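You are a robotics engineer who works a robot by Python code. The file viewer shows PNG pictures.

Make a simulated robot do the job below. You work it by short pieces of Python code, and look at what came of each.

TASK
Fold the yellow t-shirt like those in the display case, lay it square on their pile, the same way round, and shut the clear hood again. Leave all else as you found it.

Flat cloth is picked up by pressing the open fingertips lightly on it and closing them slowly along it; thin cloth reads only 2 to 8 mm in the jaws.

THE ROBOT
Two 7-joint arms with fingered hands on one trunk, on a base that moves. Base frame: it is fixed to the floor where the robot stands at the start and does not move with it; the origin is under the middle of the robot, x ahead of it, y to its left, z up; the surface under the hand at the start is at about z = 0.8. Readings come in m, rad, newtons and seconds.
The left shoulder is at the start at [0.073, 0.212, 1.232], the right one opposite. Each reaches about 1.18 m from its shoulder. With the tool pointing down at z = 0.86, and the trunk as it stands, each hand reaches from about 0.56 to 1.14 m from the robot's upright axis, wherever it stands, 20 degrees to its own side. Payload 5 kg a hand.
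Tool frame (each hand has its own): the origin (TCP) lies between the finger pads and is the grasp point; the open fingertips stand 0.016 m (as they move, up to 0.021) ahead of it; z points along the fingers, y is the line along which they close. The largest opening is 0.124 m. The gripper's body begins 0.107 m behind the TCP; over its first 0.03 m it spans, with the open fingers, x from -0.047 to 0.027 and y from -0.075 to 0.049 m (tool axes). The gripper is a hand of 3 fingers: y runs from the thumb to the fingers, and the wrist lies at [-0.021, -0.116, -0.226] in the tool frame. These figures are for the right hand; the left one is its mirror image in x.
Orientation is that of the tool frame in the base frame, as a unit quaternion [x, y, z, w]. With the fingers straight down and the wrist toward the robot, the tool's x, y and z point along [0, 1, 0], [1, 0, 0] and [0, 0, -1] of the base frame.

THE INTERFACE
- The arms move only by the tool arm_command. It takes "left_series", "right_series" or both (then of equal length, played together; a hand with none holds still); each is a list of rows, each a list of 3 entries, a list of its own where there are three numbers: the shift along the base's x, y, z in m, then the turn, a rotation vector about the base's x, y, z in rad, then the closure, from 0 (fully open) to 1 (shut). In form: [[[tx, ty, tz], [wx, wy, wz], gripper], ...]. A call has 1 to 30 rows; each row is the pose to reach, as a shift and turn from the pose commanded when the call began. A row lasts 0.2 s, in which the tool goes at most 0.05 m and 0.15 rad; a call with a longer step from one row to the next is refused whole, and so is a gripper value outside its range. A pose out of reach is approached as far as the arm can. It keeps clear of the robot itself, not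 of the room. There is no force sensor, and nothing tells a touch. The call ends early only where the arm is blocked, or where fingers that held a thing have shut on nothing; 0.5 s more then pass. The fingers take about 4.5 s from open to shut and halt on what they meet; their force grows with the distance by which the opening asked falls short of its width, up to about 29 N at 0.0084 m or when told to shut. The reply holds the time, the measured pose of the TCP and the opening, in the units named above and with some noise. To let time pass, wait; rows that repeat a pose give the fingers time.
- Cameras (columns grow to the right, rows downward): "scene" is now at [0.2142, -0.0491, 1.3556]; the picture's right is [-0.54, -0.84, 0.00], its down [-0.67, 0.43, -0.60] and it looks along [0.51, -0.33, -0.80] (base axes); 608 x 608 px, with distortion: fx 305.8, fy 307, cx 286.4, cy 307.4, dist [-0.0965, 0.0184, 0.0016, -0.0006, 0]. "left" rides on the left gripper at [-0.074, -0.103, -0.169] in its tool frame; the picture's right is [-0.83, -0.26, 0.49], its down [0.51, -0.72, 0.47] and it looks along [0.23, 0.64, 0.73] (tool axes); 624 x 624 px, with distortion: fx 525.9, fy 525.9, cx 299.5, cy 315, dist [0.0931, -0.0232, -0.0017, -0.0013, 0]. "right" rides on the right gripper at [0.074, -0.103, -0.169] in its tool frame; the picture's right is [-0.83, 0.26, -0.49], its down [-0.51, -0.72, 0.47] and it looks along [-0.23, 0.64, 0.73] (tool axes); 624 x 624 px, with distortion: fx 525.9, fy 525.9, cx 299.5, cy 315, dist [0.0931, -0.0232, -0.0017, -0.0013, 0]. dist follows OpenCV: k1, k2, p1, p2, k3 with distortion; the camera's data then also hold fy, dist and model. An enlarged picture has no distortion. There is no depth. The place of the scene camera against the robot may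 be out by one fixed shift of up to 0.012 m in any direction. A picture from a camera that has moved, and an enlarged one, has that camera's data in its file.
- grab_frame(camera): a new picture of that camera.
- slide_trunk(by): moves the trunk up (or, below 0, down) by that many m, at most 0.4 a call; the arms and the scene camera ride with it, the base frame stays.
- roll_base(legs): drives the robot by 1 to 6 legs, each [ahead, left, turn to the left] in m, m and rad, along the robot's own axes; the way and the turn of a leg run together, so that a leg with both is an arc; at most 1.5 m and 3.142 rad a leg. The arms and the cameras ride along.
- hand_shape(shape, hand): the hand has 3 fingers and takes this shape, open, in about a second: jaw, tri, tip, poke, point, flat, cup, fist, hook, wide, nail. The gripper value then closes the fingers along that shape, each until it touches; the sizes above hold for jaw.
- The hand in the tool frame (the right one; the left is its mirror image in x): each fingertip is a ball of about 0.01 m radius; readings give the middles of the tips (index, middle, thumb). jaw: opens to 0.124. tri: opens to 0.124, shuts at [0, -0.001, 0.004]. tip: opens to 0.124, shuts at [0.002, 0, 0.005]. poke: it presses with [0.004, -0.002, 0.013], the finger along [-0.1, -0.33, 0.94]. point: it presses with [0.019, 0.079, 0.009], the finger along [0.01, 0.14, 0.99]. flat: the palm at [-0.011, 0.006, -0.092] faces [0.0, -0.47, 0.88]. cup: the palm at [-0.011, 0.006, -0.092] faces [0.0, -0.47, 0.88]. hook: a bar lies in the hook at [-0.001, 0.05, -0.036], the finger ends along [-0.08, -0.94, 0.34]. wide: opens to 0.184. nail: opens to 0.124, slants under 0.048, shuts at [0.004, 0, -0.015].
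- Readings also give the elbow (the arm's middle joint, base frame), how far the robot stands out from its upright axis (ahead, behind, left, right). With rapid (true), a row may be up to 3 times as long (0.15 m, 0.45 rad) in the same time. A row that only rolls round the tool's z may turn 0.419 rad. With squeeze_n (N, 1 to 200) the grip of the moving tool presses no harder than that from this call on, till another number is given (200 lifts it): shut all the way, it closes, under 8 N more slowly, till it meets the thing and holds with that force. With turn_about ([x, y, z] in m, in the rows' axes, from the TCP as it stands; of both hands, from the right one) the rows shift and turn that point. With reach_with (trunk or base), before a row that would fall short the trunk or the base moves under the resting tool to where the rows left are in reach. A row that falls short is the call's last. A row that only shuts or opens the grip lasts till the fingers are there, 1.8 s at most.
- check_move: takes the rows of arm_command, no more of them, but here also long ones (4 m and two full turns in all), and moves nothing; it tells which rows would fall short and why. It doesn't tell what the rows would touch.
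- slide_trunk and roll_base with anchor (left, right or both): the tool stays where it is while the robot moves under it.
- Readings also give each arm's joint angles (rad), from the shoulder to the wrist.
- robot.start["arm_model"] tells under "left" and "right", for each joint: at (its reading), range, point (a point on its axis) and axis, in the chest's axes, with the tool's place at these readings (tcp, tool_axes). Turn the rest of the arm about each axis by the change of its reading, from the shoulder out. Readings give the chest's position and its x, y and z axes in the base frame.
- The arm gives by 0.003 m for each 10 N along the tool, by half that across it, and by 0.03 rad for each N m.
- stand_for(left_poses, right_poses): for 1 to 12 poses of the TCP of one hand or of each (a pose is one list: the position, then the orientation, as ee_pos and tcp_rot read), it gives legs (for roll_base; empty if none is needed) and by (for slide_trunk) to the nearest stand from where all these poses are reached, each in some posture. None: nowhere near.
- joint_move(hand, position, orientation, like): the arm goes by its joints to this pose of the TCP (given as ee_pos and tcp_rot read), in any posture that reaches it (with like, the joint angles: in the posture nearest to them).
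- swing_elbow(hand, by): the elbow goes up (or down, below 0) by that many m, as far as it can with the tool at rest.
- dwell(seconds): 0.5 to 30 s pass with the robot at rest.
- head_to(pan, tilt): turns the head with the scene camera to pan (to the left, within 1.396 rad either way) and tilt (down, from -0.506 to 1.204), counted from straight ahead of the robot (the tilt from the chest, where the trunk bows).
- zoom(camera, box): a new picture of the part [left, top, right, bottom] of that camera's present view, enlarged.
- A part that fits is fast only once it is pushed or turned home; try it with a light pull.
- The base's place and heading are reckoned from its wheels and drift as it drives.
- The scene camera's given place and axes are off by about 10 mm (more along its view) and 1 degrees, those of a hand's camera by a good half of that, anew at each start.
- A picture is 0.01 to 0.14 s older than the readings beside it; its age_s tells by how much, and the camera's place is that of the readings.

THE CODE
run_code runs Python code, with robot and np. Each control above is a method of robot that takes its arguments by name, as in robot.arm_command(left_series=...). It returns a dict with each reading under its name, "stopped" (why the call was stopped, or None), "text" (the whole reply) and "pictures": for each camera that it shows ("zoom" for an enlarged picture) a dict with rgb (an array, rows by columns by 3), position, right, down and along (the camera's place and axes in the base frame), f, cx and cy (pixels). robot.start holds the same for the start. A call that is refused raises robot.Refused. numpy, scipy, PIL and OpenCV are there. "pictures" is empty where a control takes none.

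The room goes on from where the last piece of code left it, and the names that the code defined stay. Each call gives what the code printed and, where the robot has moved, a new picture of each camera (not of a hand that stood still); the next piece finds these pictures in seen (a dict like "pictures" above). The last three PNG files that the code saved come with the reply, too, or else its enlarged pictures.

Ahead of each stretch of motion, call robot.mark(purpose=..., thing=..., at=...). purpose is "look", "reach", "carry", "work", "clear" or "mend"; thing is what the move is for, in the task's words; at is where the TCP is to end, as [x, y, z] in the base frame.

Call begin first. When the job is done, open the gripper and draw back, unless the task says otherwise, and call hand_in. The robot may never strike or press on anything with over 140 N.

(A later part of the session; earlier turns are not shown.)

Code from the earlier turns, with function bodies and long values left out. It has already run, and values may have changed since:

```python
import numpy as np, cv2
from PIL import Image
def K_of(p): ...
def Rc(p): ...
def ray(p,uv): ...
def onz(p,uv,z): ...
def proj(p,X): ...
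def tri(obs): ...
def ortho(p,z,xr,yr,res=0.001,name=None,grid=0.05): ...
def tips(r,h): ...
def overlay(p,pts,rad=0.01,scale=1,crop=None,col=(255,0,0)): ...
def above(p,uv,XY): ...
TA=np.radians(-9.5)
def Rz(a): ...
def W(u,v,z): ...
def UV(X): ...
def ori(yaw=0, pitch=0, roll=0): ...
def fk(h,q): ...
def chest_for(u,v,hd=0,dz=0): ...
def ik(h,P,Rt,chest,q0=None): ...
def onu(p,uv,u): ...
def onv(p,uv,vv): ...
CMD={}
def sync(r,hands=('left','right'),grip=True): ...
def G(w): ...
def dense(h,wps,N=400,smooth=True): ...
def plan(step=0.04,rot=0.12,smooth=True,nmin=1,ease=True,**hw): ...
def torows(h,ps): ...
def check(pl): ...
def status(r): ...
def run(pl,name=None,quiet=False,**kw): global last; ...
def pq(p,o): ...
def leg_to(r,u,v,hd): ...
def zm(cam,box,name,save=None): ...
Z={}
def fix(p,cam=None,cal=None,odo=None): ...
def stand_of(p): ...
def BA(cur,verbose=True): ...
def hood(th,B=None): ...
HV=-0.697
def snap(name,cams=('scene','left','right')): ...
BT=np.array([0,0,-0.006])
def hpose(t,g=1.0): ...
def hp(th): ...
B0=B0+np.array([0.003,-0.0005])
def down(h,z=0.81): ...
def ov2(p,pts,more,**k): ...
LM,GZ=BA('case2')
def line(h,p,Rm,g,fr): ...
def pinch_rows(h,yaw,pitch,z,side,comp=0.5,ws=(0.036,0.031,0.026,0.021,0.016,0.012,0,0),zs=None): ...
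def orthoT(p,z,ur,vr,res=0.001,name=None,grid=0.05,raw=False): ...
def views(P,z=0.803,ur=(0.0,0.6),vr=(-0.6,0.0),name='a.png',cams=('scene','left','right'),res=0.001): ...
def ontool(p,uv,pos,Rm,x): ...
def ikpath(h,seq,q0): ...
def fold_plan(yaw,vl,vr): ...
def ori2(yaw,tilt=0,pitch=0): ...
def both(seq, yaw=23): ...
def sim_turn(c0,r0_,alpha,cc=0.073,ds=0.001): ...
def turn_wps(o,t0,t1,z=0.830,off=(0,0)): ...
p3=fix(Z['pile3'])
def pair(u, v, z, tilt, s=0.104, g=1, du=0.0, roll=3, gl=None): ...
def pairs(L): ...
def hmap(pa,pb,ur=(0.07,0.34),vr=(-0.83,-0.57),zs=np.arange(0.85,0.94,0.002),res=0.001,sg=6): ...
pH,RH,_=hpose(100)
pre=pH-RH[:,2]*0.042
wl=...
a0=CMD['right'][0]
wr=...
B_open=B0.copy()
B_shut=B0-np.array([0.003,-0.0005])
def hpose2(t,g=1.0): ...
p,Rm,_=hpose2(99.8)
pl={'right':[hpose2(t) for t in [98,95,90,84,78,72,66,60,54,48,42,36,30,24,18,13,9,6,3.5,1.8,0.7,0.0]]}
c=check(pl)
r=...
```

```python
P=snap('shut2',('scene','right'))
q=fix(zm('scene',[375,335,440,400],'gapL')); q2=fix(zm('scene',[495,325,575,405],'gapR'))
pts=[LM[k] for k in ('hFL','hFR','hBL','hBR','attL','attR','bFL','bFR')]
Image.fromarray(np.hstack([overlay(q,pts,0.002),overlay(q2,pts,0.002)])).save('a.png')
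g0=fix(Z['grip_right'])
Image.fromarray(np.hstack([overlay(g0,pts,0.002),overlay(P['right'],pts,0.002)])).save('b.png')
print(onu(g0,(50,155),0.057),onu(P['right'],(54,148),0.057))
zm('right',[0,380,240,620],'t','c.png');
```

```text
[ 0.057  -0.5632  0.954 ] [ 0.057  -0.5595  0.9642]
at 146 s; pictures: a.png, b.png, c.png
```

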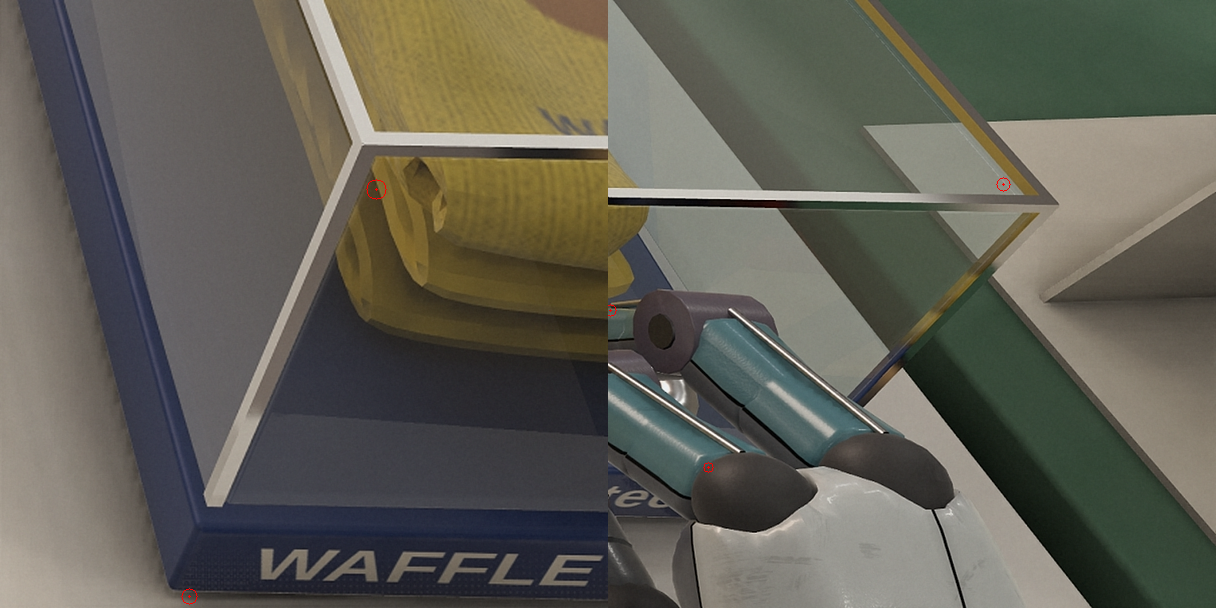

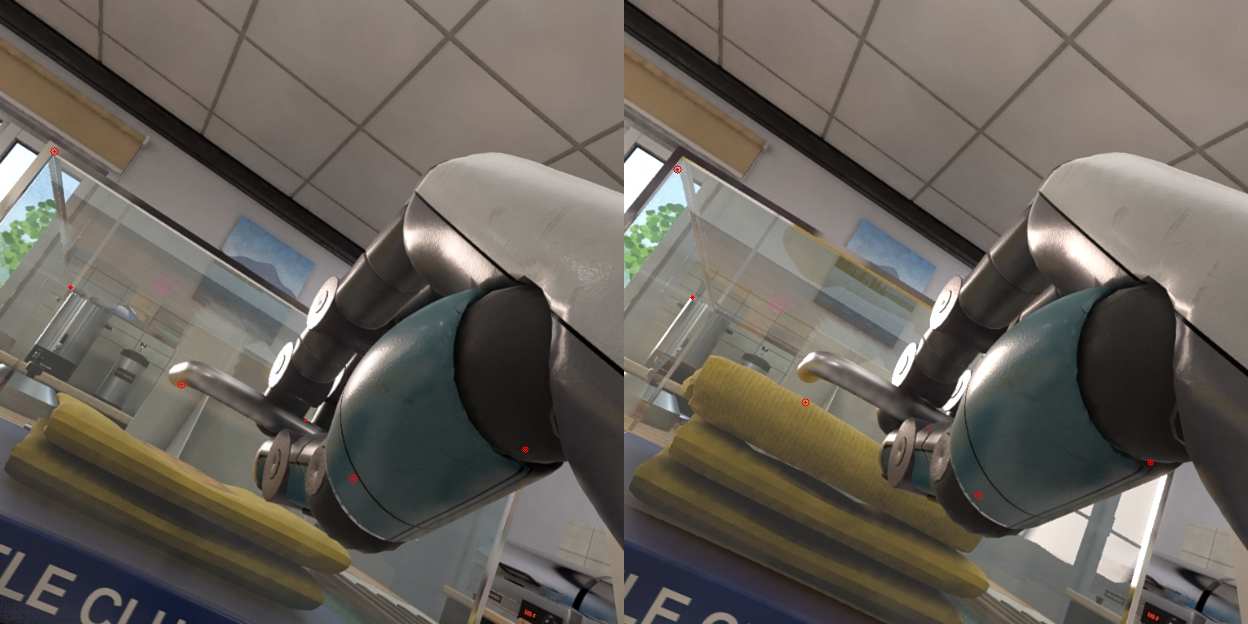

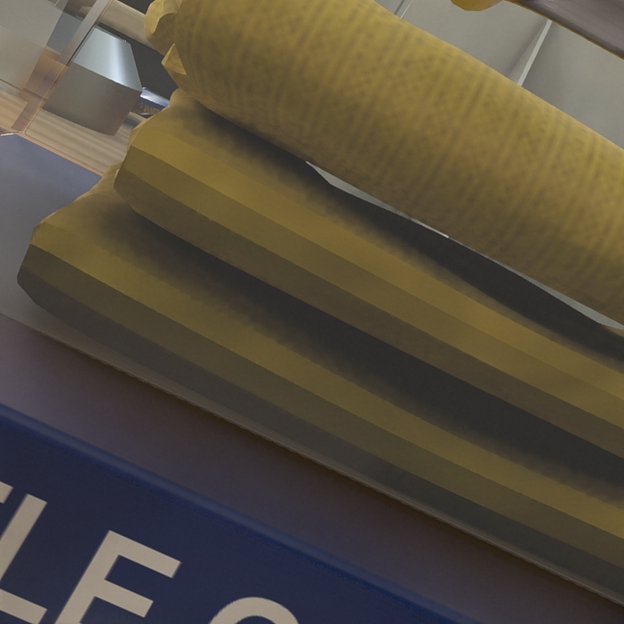

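```python
print(UV(Z['shut_right']['position']),UV(Z['shut2_right']['position']),UV(Z['grip_right']['position']))
r=robot.dwell(seconds=1.5); last=r; status(r); print(r['right_fingertips'])
P=snap('shut3',('scene','right'))
q=fix(zm('scene',[375,335,440,400],'gapL','a.png')); zm('scene',[440,270,560,390],'t','b.png'); zm('right',[380,400,624,624],'t','c.png');
```

```text
[-0.1691 -0.6204  0.8801] [-0.1691 -0.6204  0.8801] [-0.1697 -0.6243  0.8752]
left uvz [ 0.1708 -0.199   0.9999] err [ 0.0008  0.001  -0.0001] ang 0.004 w 0.122 q [1.953, 1.223, -1.475, 2.328, 0.958, -1.309, 1.157] elb [-0.07  0.27  1.22]
right uvz [ 0.0264 -0.6938  0.906 ] err [0.0009 0.0032 0.0048] ang 0.007 w 0.0 q [1.45, 1.34, -1.876, 2.248, -1.342, -1.173, 2.325] elb [-0.47 -0.99  1.14]
t 147.2 stopped None base [-0.0948, -0.2276, -0.41] chest [-0.0439, -0.248, 1.2417]
[[0.009, 0.0062, 0.0039], [-0.0149, 0.0033, 0.0022], [0.0011, -0.0072, 0.0037]]
at 147 s; pictures: scene, a.png, b.png, c.png
```

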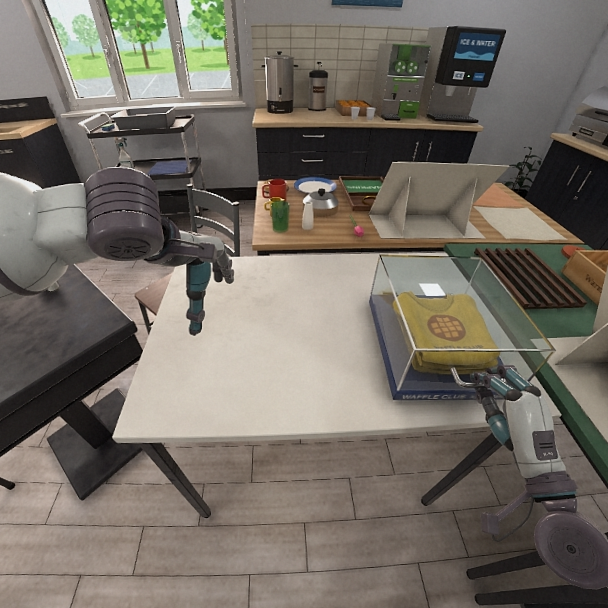

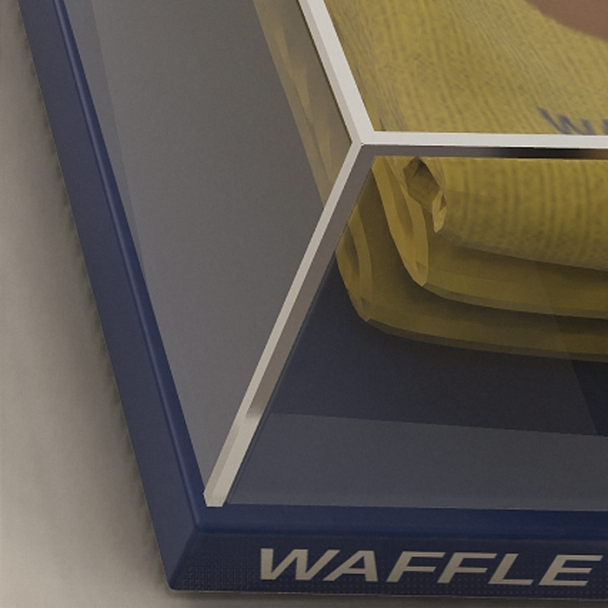

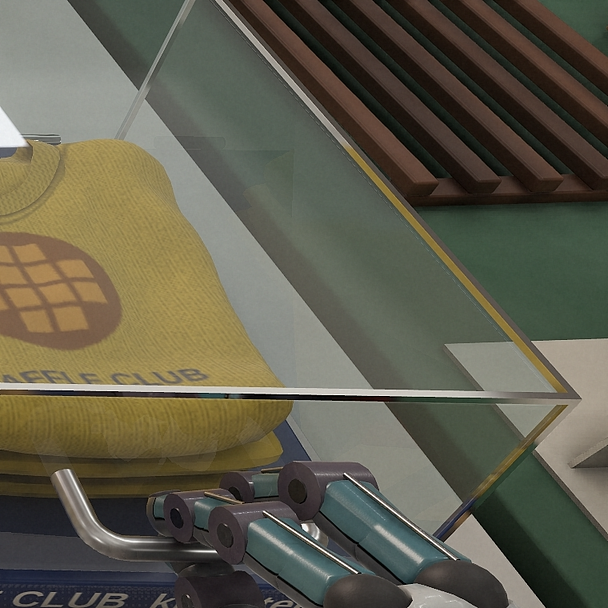

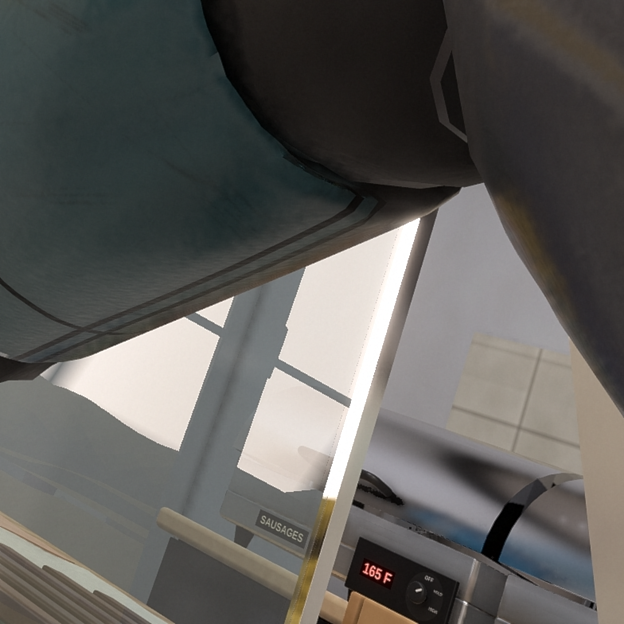

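```python
robot.mark(purpose='work',thing='shut the clear hood',at=list(hpose2(0)[0]))
p,Rm,_=CMD['right']
r=run({'right':[(p,Rm,G(0.014)),(p,Rm,G(0.022)),(p,Rm,G(0.03)),(p,Rm,G(0.038))]}); print(r['right_fingertips'])
P=snap('shut4',('scene','right'))
q=fix(zm('scene',[375,335,440,400],'gapL','a.png'))
Image.fromarray(overlay(P['right'],pts,0.002)).save('b.png')
```

```text
left uvz [ 0.1695 -0.1994  1.0008] err [-0.0005  0.0006  0.0008] ang 0.007 w 0.122 q [1.953, 1.223, -1.475, 2.328, 0.958, -1.309, 1.157] elb [-0.07  0.27  1.22]
right uvz [ 0.0224 -0.6967  0.9015] err [-0.0031  0.0003  0.0003] ang 0.003 w 0.0375 q [1.443, 1.342, -1.88, 2.244, -1.346, -1.176, 2.325] elb [-0.47 -0.99  1.14]
t 149.9 stopped None base [-0.0948, -0.2276, -0.41] chest [-0.0454, -0.2483, 1.2417]
[[0.0082, 0.0286, 0.005], [-0.0158, 0.0287, 0.0035], [-0.0013, -0.0302, 0.0033]]
at 150 s; pictures: scene, right, a.png, b.png
```

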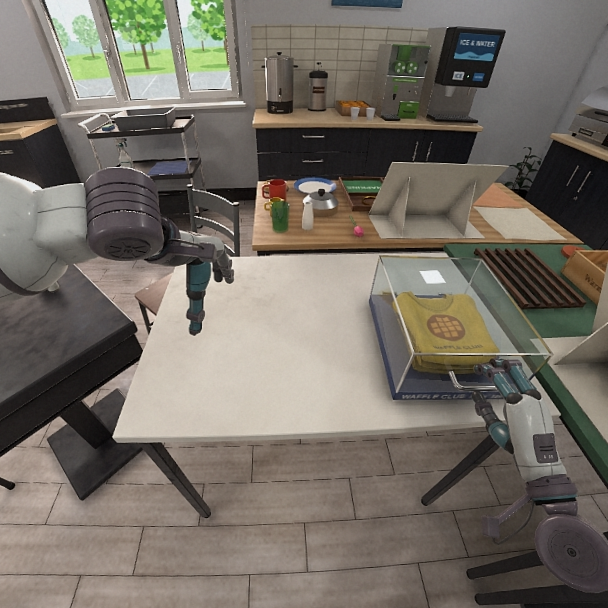

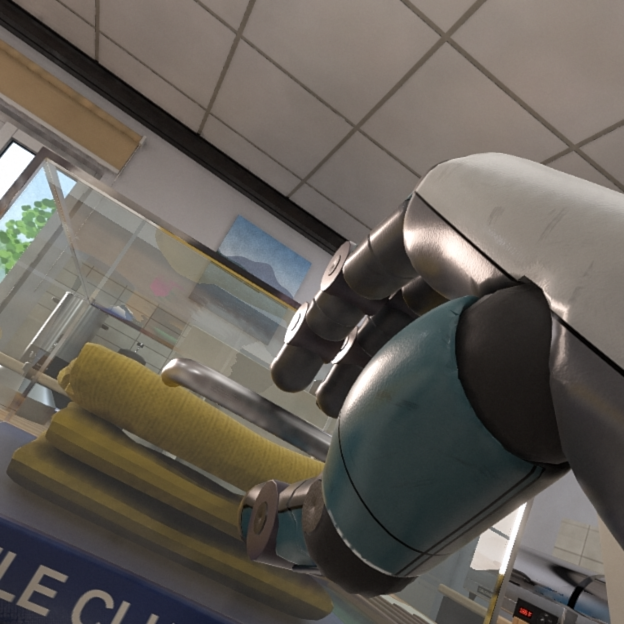

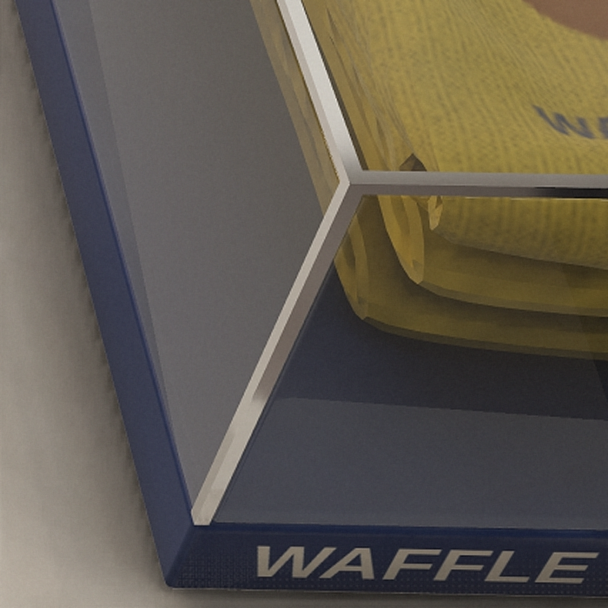

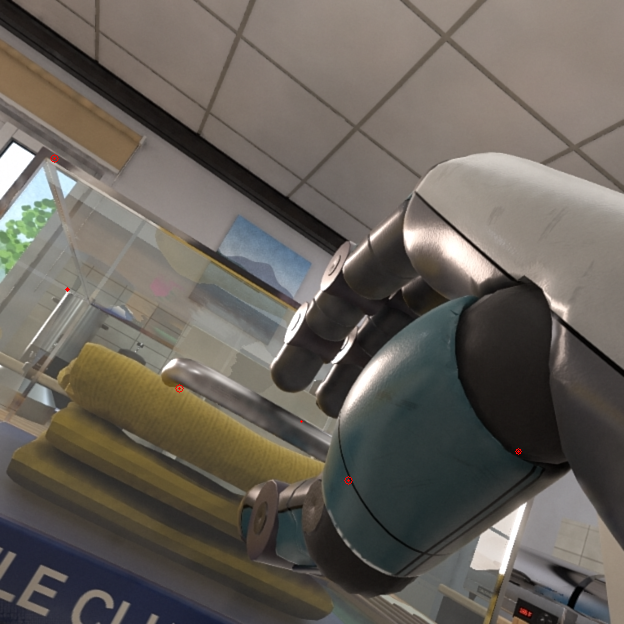

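```python
robot.mark(purpose='clear',thing='clear hood',at=list(W(-0.06,-0.80,0.95)))
wp=[(W(-0.018,HV,0.919),ori(0,66),G(0.046)),(W(-0.04,-0.745,0.93),ori(0,56),G(0.085)),(W(-0.06,-0.81,0.95),ori(0,42),0.0)]
pl=plan(step=0.03,right=wp); pl['right'].append(pl['right'][-1]); c=check(pl)
if 'every row is in reach' in c['text']:
    r=run(pl)
    P=snap('fin')
    q=fix(zm('scene',[355,245,560,450],'fin1','a.png'))
    zm('right',[0,100,330,430],'t','b.png')
    for n,uv in dict(hFL=None).items(): pass
    Image.fromarray(np.hstack([overlay(q,pts,0.002),orthoT(q,0.89,(0.0,0.3648),(-0.87,-0.53),0.0006)[:608]])).save('c.png')
```

```text
12 rows; every row is in reach
right fingertips at the last pose, as now bent (base frame): [[0.267, -0.803, 0.966], [0.262, -0.826, 0.966], [0.221, -0.804, 0.927]]
left uvz [ 0.1702 -0.1991  1.0003] err [0.0002 0.0009 0.0003] ang 0.004 w 0.122 q [1.951, 1.223, -1.477, 2.327, 0.956, -1.307, 1.157] elb [-0.07  0.27  1.22]
right uvz [-0.0597 -0.8097  0.9506] err [0.0003 0.0003 0.0006] ang 0.004 w 0.107 q [1.567, 1.82, -1.726, 2.386, -1.002, -0.499, 2.311] elb [-0.66 -0.96  1.27]
t 152.8 stopped None base [-0.0948, -0.2276, -0.41] chest [-0.045, -0.2483, 1.2426]
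at 153 s; pictures: scene, right, a.png, b.png, c.png
```

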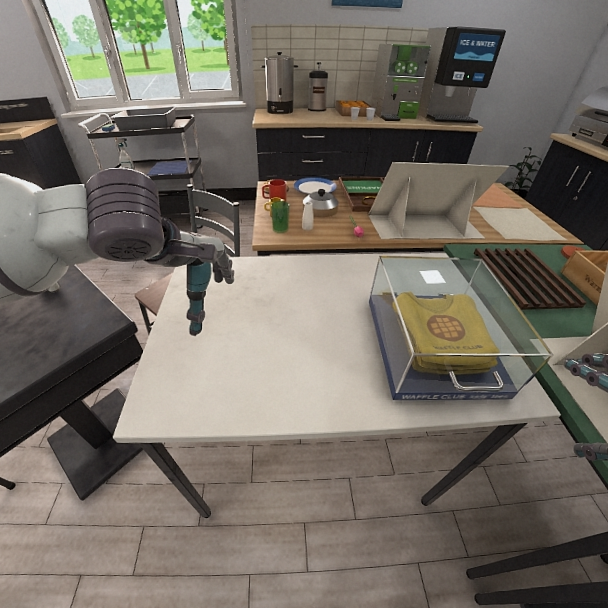

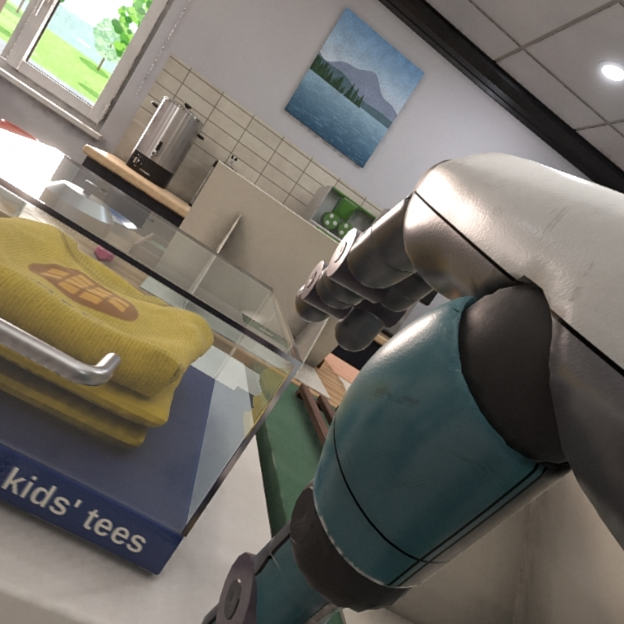

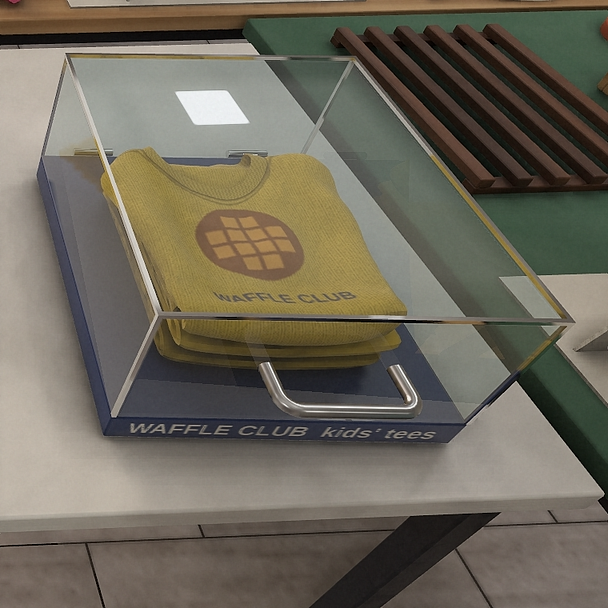

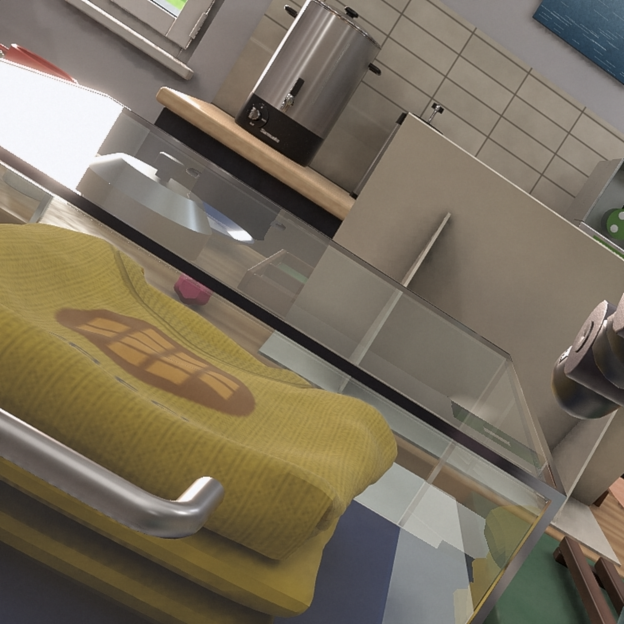

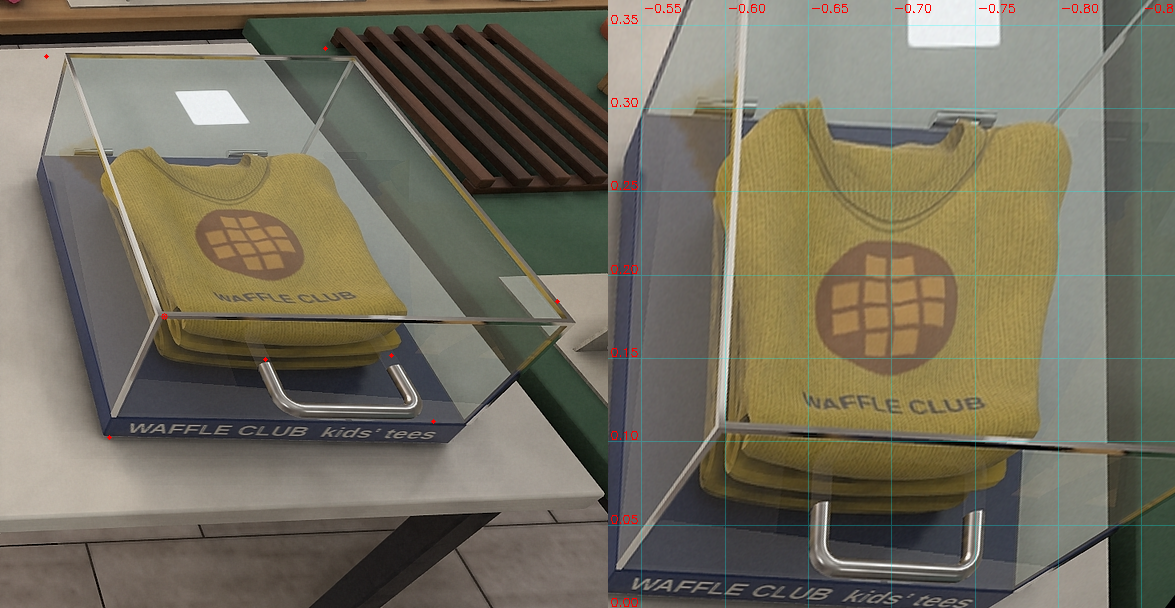

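```python
q=fix(Z['fin1'])
new={k:UV(onz(q,uv,0.956)) for k,uv in dict(hFL=(161,316),hFR=(575,321),hBL=(66,54),hBR=(356,57)).items()}
for k in new: print(k,np.round(new[k]-UV(LM[k]),3))
d=new['hFR']-new['hFL']; d0=UV(LM['hFR'])-UV(LM['hFL']); print('turn deg',np.degrees(np.arctan2(d[1],d[0])-np.arctan2(d0[1],d0[0])))
zm('right',[90,440,270,620],'t','a.png'); zm('scene',[385,290,525,430],'t','b.png');
```

```text
hFL [ 0.     0.002 -0.   ]
hFR [-0.016 -0.001 -0.001]
hBL [ 0.004 -0.02  -0.   ]
hBR [-0.017 -0.021  0.   ]
turn deg -3.493693141149298
at 153 s; pictures: a.png, b.png
```

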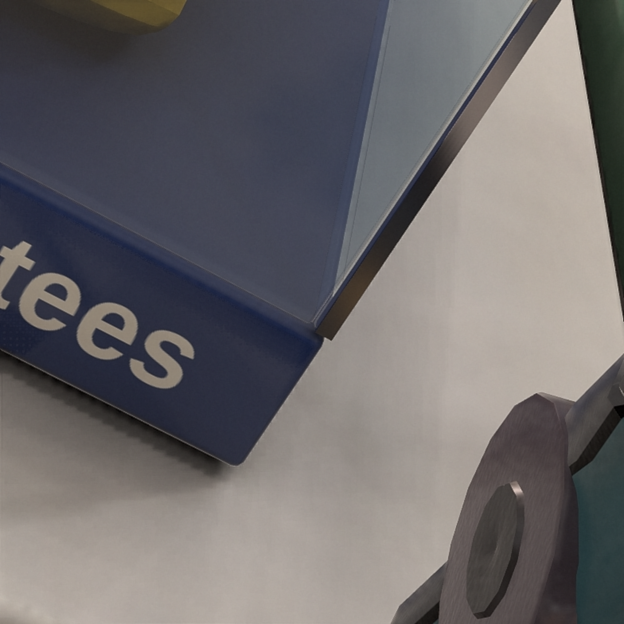

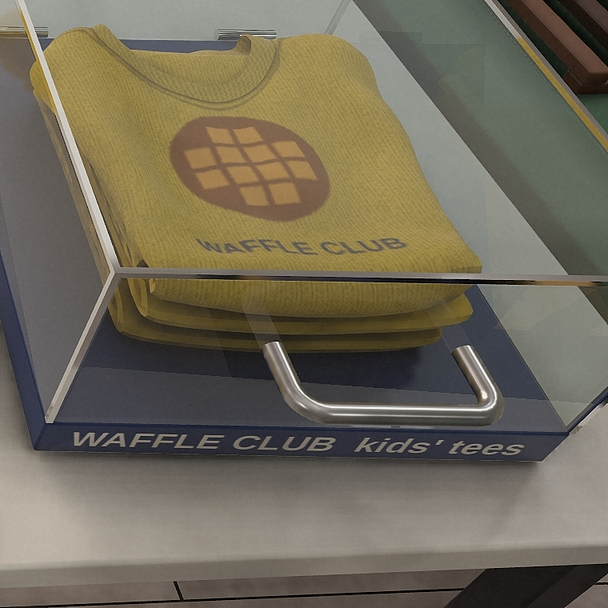

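Request:
hand_in()

```text
Handed in.
```

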